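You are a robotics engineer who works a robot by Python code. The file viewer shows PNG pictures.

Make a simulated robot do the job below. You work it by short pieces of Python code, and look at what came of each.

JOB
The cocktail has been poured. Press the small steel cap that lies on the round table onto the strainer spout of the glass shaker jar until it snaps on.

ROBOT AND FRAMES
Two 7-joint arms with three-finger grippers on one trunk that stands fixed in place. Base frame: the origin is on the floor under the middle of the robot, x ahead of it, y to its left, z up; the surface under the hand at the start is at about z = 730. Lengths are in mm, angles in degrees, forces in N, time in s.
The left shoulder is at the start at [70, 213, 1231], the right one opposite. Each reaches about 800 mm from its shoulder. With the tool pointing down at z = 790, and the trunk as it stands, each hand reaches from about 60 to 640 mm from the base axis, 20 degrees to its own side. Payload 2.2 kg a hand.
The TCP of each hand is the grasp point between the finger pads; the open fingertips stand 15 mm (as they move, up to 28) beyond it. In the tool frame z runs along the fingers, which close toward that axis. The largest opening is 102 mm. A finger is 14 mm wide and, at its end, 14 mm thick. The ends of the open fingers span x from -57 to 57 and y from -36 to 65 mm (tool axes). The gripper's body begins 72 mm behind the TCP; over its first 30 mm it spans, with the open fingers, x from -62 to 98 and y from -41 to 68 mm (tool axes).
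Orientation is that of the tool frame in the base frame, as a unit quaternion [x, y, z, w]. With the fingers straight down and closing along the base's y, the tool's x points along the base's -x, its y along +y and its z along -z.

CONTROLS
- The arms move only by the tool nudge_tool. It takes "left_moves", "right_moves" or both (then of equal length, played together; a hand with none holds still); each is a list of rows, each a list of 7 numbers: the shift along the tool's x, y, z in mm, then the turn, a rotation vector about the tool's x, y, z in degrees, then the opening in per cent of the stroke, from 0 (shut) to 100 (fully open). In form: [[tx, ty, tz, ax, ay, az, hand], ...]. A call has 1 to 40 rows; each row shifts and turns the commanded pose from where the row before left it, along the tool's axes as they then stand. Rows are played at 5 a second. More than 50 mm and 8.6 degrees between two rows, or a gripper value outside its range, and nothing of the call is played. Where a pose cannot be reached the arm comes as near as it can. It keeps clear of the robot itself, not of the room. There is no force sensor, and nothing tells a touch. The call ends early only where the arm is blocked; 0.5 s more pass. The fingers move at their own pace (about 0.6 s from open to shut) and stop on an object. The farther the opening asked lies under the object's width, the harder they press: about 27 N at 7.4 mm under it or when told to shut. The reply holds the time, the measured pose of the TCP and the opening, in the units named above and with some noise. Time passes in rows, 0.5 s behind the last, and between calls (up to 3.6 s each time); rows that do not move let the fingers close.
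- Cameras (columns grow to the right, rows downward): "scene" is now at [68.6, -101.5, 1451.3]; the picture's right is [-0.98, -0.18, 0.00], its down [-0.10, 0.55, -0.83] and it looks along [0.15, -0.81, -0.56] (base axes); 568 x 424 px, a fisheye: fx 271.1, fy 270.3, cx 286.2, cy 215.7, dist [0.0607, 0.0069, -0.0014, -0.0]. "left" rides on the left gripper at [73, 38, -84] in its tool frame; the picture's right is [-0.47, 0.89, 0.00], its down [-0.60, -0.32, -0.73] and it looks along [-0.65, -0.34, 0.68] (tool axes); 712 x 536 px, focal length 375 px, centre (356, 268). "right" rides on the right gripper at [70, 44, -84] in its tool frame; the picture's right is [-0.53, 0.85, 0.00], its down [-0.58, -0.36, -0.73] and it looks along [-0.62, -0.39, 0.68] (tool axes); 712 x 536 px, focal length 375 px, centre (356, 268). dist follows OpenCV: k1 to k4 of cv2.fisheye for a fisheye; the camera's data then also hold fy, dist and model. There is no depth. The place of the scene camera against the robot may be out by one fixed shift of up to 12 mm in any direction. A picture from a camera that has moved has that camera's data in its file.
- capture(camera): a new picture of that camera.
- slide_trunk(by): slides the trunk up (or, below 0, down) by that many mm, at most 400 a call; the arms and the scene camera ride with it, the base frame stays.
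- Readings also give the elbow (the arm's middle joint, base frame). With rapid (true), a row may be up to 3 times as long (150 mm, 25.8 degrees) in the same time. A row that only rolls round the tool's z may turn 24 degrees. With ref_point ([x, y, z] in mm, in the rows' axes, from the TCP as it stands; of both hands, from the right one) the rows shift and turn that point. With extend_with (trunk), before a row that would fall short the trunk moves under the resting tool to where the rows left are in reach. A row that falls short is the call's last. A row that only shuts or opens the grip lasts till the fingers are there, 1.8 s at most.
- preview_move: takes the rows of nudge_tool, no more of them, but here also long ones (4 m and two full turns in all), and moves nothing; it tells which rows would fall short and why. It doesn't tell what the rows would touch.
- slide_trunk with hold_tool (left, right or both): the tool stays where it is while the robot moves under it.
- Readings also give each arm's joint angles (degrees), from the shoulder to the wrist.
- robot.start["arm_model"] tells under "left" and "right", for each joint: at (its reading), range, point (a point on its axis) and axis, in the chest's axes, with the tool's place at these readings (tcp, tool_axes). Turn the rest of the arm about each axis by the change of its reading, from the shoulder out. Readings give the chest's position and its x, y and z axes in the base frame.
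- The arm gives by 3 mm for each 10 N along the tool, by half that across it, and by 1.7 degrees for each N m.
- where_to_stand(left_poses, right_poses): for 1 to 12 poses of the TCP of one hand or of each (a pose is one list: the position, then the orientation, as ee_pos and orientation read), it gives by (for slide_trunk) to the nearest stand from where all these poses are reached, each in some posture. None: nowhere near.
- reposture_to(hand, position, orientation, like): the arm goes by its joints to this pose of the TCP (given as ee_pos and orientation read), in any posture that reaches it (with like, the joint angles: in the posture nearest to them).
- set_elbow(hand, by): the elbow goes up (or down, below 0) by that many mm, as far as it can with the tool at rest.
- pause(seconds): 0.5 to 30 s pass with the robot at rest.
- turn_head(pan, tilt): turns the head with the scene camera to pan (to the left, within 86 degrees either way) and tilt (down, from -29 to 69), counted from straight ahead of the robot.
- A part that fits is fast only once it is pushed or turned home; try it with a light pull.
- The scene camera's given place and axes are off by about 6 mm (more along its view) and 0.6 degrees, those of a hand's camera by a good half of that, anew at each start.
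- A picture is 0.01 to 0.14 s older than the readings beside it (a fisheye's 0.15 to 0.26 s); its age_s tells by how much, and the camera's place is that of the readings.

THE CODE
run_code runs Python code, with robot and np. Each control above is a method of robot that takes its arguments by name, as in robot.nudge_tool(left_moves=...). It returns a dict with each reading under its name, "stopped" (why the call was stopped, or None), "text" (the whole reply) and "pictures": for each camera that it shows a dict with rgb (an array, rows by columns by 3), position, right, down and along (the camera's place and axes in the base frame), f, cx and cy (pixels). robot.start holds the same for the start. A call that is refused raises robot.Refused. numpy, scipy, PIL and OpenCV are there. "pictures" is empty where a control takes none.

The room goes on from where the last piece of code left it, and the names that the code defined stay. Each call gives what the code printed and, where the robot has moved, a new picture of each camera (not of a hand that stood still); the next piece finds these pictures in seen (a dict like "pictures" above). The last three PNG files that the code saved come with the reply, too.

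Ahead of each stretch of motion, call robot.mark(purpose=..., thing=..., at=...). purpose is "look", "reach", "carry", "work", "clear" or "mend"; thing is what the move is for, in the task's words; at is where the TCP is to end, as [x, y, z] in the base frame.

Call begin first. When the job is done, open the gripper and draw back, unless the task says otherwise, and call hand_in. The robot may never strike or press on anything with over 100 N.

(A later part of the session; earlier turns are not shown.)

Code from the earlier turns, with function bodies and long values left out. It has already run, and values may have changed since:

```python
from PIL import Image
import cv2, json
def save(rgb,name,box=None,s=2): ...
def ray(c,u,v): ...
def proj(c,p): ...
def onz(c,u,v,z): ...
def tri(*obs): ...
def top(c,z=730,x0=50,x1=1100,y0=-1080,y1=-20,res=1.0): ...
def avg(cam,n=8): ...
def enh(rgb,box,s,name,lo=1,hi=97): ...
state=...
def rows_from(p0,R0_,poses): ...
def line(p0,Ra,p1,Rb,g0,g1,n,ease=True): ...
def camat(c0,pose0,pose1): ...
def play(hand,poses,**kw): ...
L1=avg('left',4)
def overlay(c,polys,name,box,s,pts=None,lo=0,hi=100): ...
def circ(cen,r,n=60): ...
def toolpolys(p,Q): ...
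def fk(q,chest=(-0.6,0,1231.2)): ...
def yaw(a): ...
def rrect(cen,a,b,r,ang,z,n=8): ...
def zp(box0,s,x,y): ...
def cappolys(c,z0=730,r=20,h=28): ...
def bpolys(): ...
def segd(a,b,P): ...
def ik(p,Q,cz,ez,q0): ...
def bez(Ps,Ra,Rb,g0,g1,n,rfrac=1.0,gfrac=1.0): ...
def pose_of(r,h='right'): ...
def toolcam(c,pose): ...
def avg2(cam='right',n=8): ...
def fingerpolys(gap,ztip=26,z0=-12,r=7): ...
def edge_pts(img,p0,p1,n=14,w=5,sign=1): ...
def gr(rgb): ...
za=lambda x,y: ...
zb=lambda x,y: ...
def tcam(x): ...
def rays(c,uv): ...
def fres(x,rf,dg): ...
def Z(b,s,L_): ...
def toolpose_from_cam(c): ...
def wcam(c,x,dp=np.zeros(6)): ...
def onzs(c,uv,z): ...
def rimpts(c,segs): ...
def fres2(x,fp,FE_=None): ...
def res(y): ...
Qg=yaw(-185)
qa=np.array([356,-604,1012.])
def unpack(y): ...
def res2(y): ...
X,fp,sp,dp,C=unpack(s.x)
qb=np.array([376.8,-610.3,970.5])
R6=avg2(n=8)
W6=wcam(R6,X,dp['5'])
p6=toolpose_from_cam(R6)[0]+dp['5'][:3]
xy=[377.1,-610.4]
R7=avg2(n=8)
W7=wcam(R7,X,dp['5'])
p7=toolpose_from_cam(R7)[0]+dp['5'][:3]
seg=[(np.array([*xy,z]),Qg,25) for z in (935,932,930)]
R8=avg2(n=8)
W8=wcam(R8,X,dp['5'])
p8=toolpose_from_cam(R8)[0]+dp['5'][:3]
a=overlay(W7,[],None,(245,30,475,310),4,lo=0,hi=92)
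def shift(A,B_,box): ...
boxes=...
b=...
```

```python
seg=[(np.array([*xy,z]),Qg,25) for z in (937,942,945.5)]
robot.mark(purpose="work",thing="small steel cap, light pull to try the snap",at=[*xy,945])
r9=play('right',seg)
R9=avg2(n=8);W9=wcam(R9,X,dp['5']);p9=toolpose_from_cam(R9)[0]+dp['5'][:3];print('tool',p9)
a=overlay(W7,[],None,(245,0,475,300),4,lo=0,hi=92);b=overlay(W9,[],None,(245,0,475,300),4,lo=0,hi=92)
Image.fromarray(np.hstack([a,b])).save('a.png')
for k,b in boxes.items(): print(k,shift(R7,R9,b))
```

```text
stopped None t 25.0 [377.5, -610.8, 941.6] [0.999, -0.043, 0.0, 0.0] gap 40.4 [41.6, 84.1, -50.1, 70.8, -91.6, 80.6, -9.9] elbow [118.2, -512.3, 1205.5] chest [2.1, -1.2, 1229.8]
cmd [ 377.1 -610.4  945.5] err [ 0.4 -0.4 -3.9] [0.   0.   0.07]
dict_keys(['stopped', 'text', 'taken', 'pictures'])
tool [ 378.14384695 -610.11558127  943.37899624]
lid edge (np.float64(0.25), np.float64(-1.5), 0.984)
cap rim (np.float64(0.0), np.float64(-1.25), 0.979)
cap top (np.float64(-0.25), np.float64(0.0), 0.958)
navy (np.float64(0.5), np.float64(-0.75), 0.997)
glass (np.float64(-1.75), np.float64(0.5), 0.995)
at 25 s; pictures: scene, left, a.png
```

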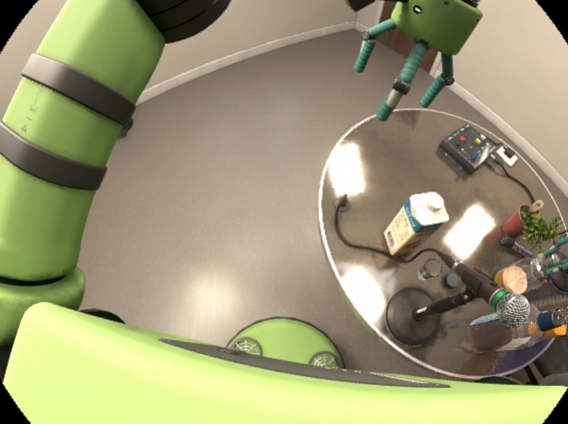

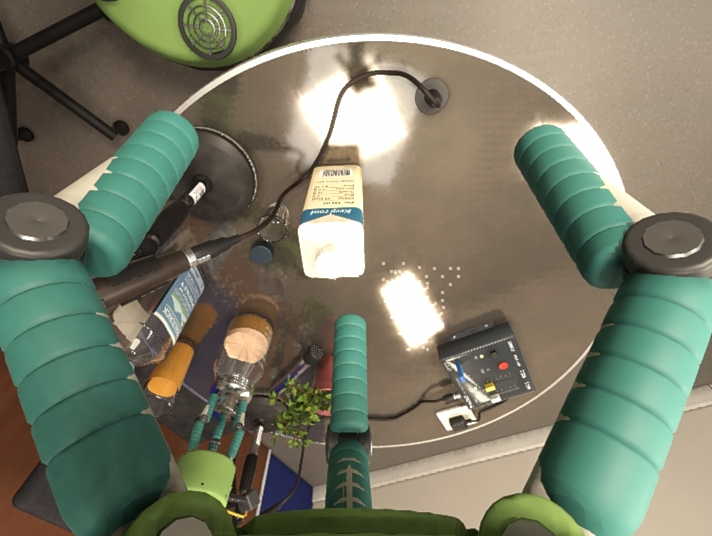

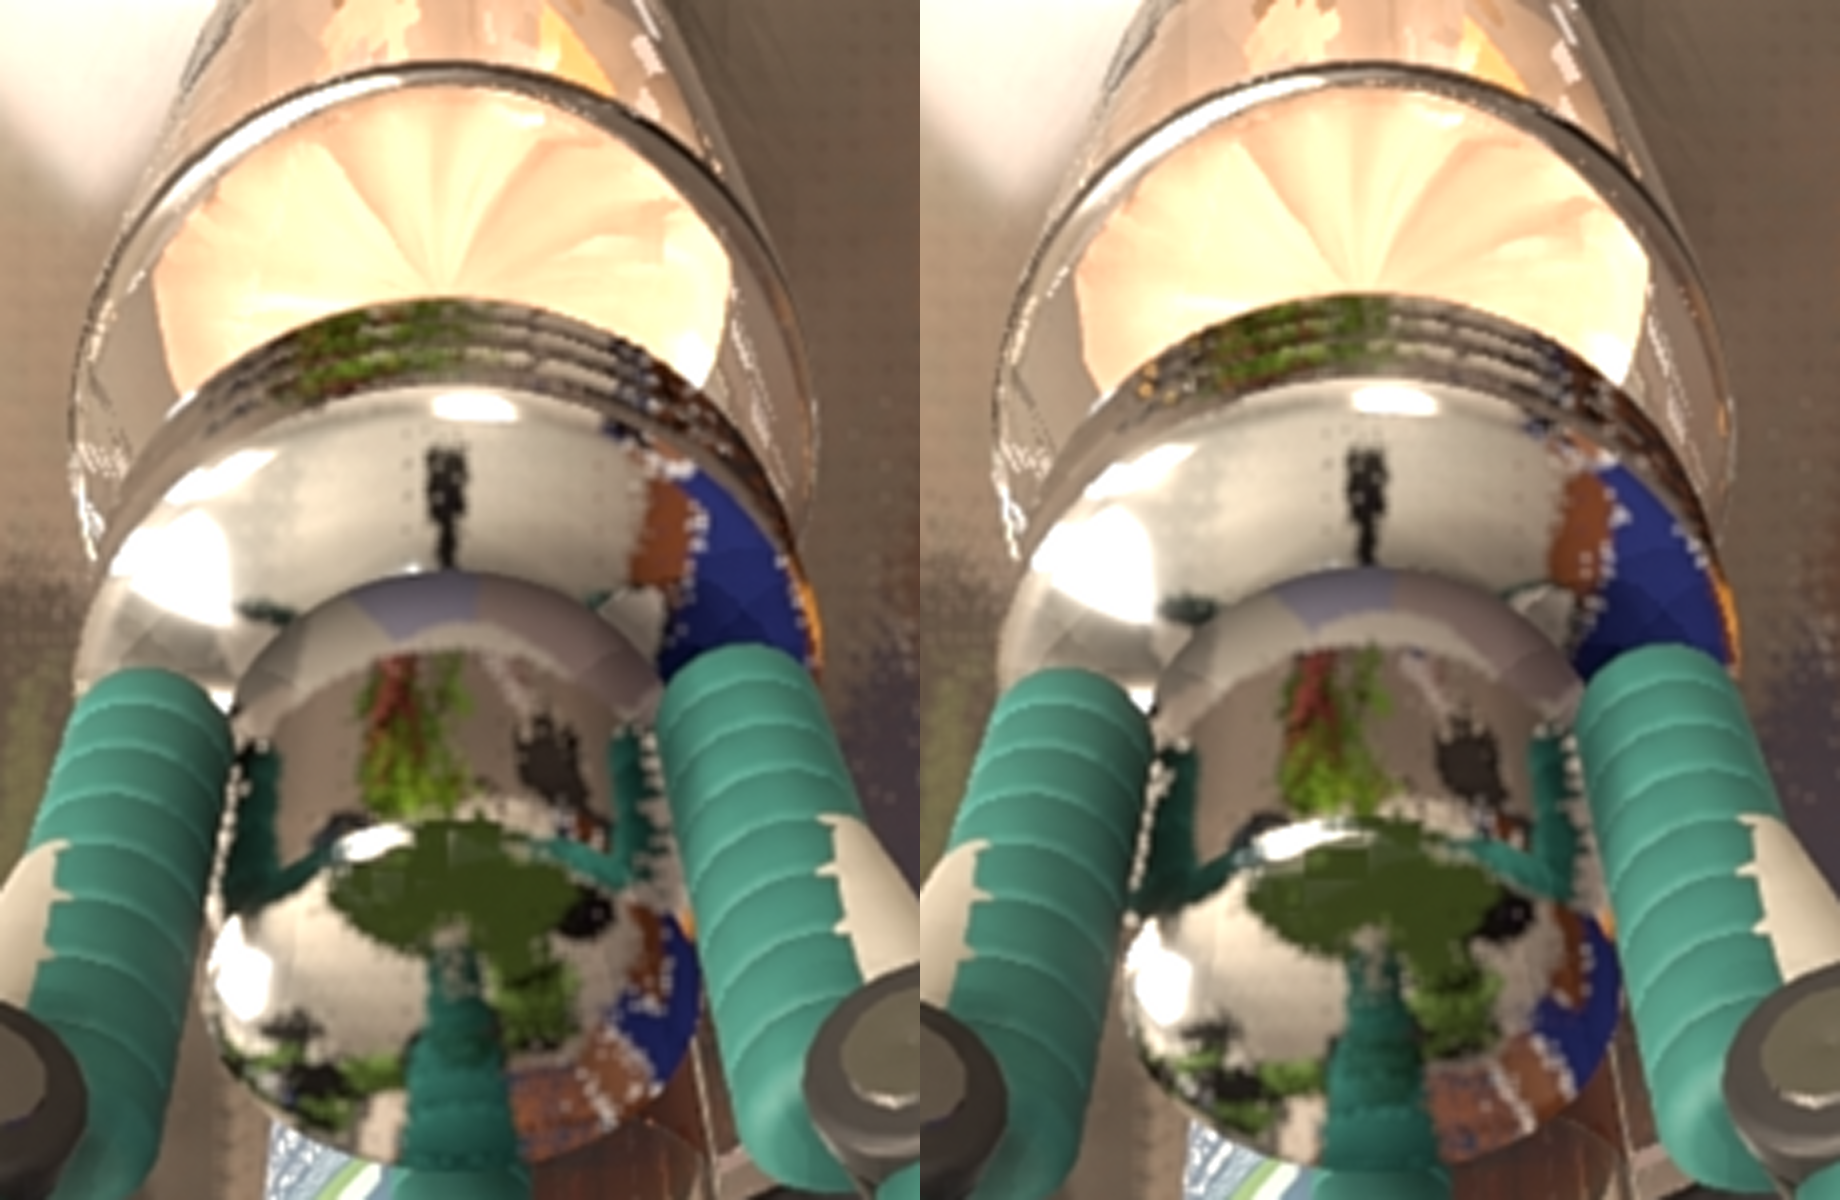

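```python
P_=lambda z:np.array([*xy,z])
seg=[(P_(940.5),Qg,25),(P_(940.5),Qg,25),(P_(940.5),Qg,60)]+[(P_(z),Qg,g) for z,g in ((946,70),(962,80),(987,90),(1015,100),(1040,100),(1058,100),(1066,100))]
print(robot.preview_move(right_moves=rows_from(*state['right'],seg))['text'])
robot.mark(purpose="clear",thing="small steel cap",at=[*xy,1066])
r10=play('right',seg)
R10=avg2(n=6);W10=wcam(R10,X,dp['5'])
overlay(W10,[circ(sp-[0,0,24],22),circ(sp-[0,0,34],37)],'a.png',(270,0,450,150),7,lo=0,hi=95)
L2=avg('left',6)
a=overlay(L1,[],None,(110,190,350,450),3.8);b=overlay(L2,[],None,(110,190,350,450),3.8)
Image.fromarray(np.hstack([a,b])).save('b.png')
S4=avg('scene',6)
for k,b in {'bottle label':(165,270,205,330),'glass':(150,335,198,398),'jar':(222,312,275,365),'navy':(248,238,277,266),'carton':(300,160,368,280),'mic':(130,235,240,290),'plant':(275,380,330,440)}.items(): print(k,shift(L1,L2,b))
```

```text
every row is in reach
stopped None t 27.7 [376.0, -611.1, 1065.7] [0.999, -0.044, 0.001, 0.0] gap 100.1 [54.9, 84.4, -40.2, 71.6, -98.0, 102.9, -10.2] elbow [122.5, -512.1, 1222.0] chest [-0.3, 0.5, 1231.2]
cmd [ 377.1 -610.4 1066. ] err [-1.1 -0.7 -0.3] [-0.   -0.11 -0.04]
dict_keys(['stopped', 'text', 'taken', 'pictures'])
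bottle label (np.float64(-0.5), np.float64(0.0), 0.976)
glass (np.float64(-0.5), np.float64(0.0), 0.98)
jar (np.float64(-0.75), np.float64(0.0), 0.996)
navy (np.float64(-0.5), np.float64(-0.25), 0.874)
carton (np.float64(-0.5), np.float64(0.0), 0.989)
mic (np.float64(-0.5), np.float64(0.0), 0.983)
plant (np.float64(-0.5), np.float64(0.0), 0.916)
at 28 s; pictures: scene, right, a.png, b.png
```

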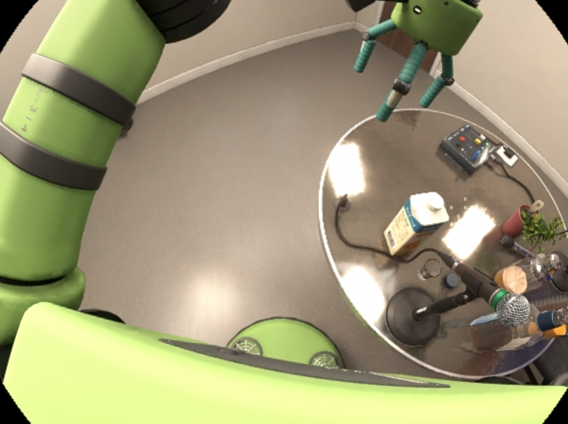

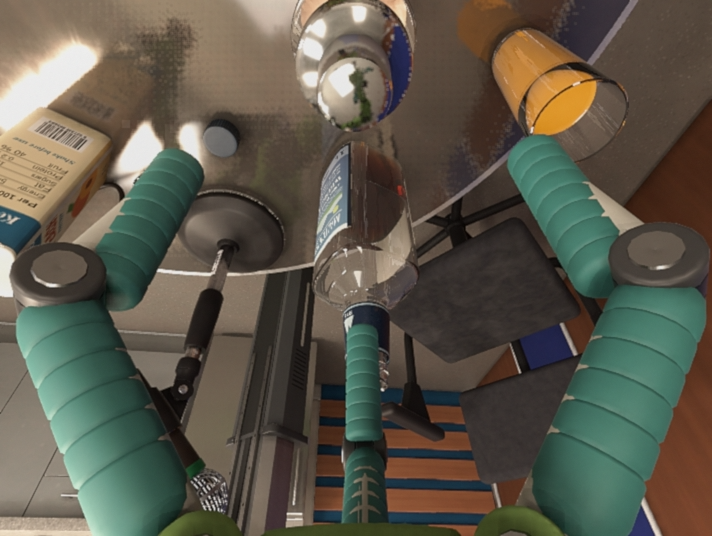

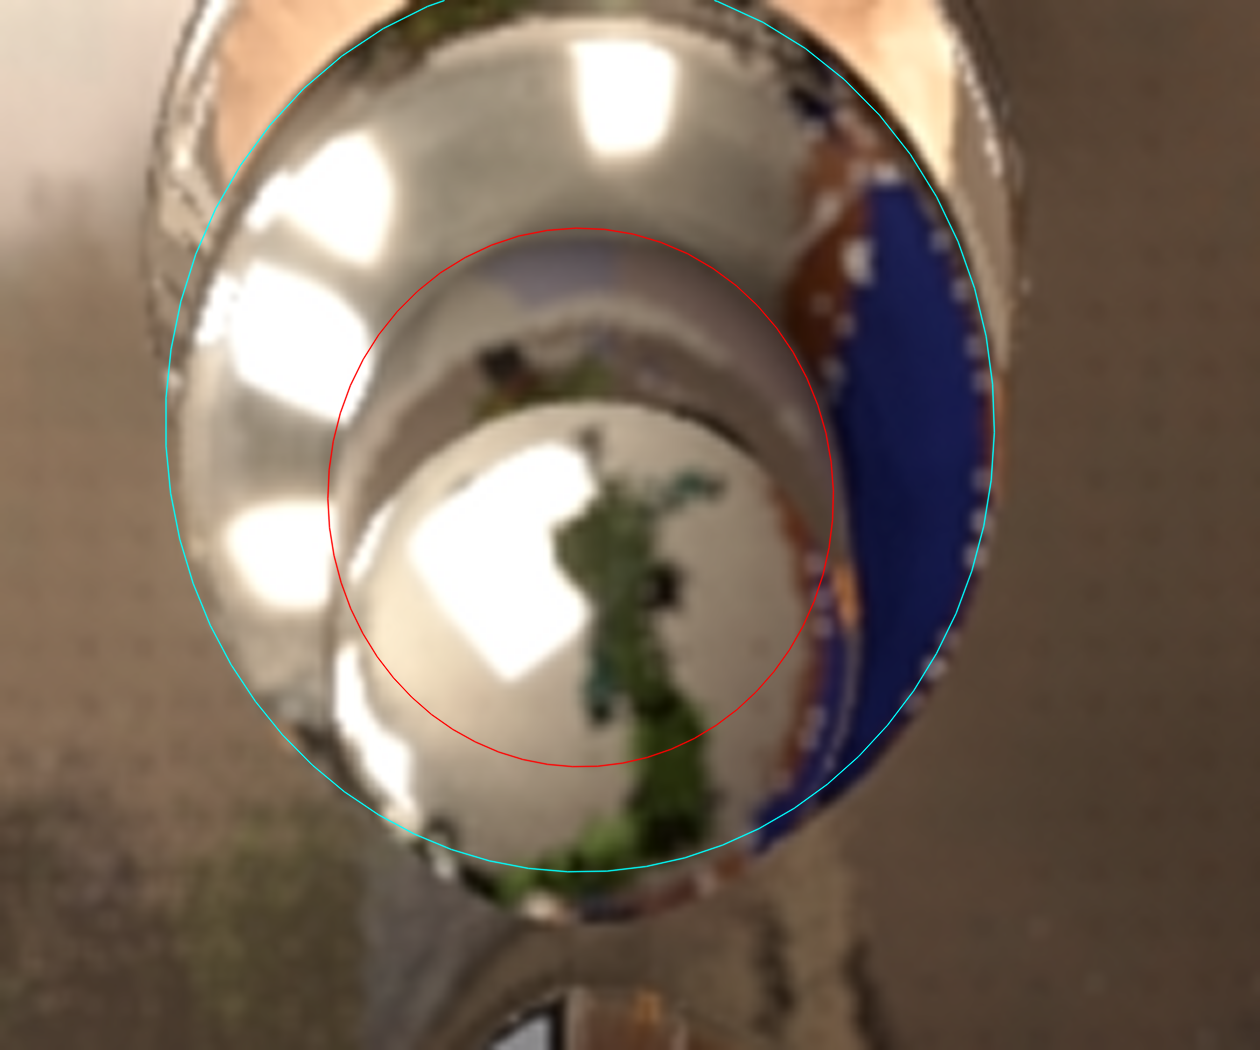

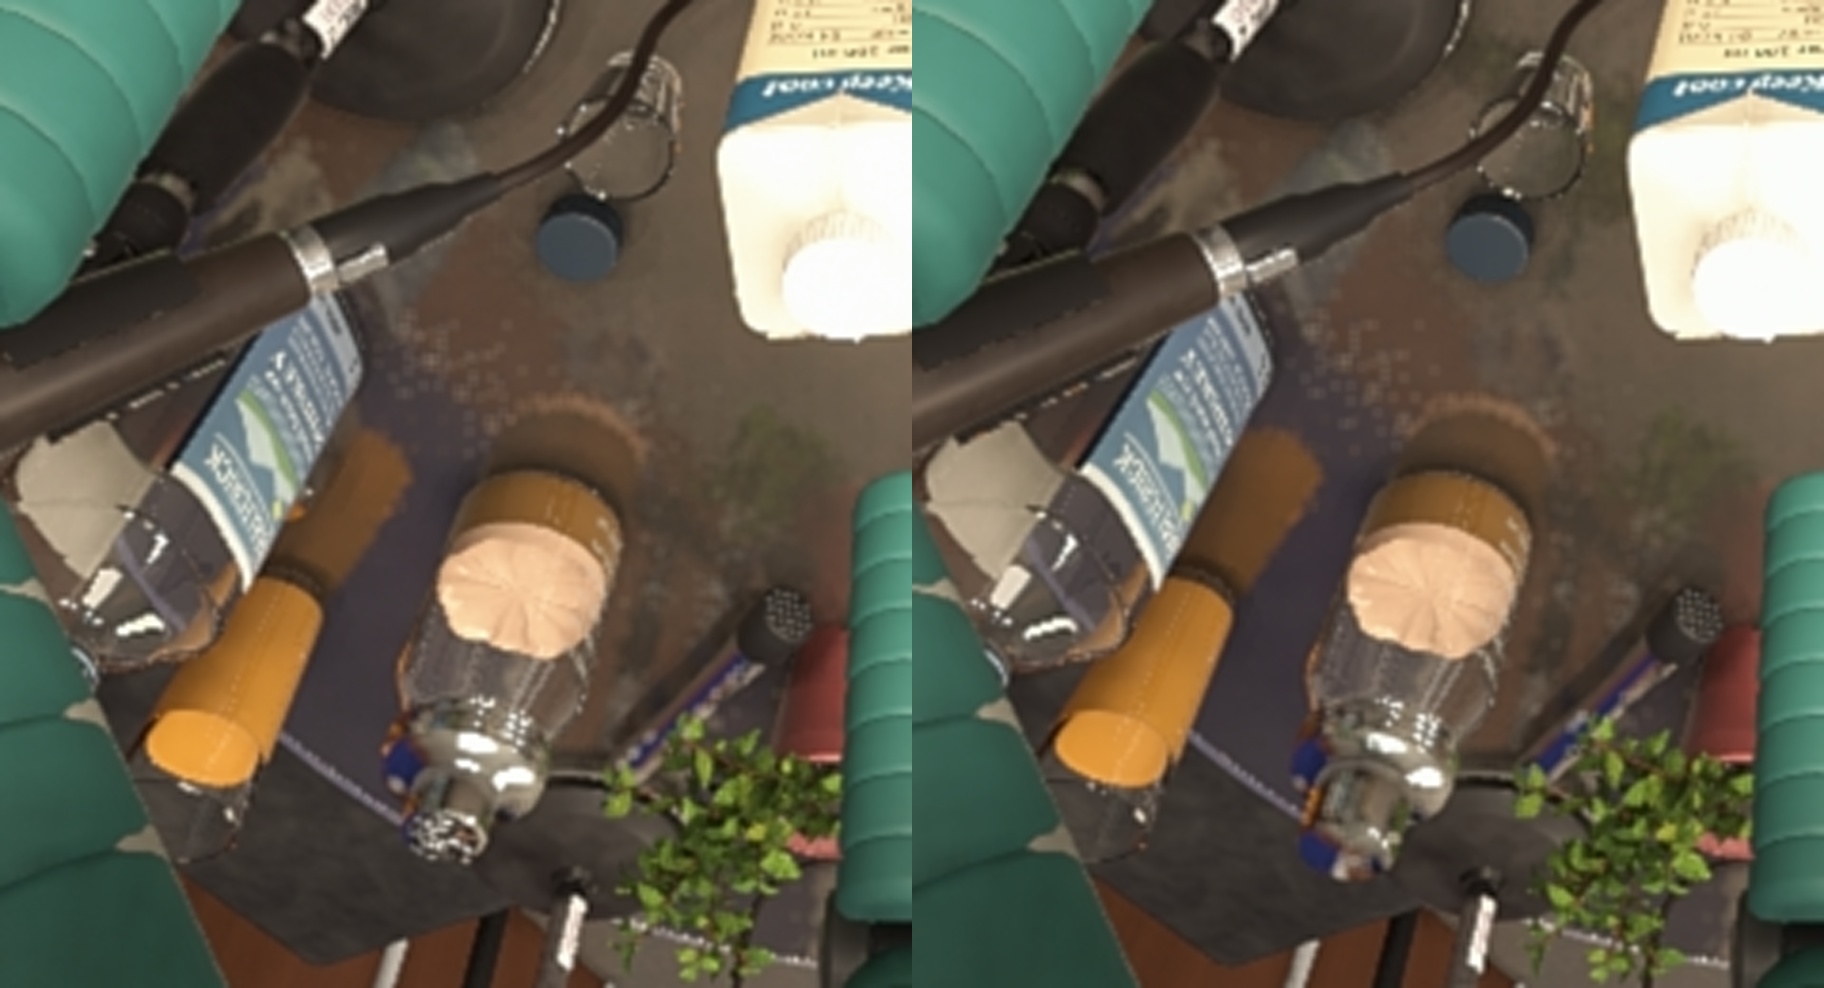

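Request:
hand_in()

```text
Handed in.
```

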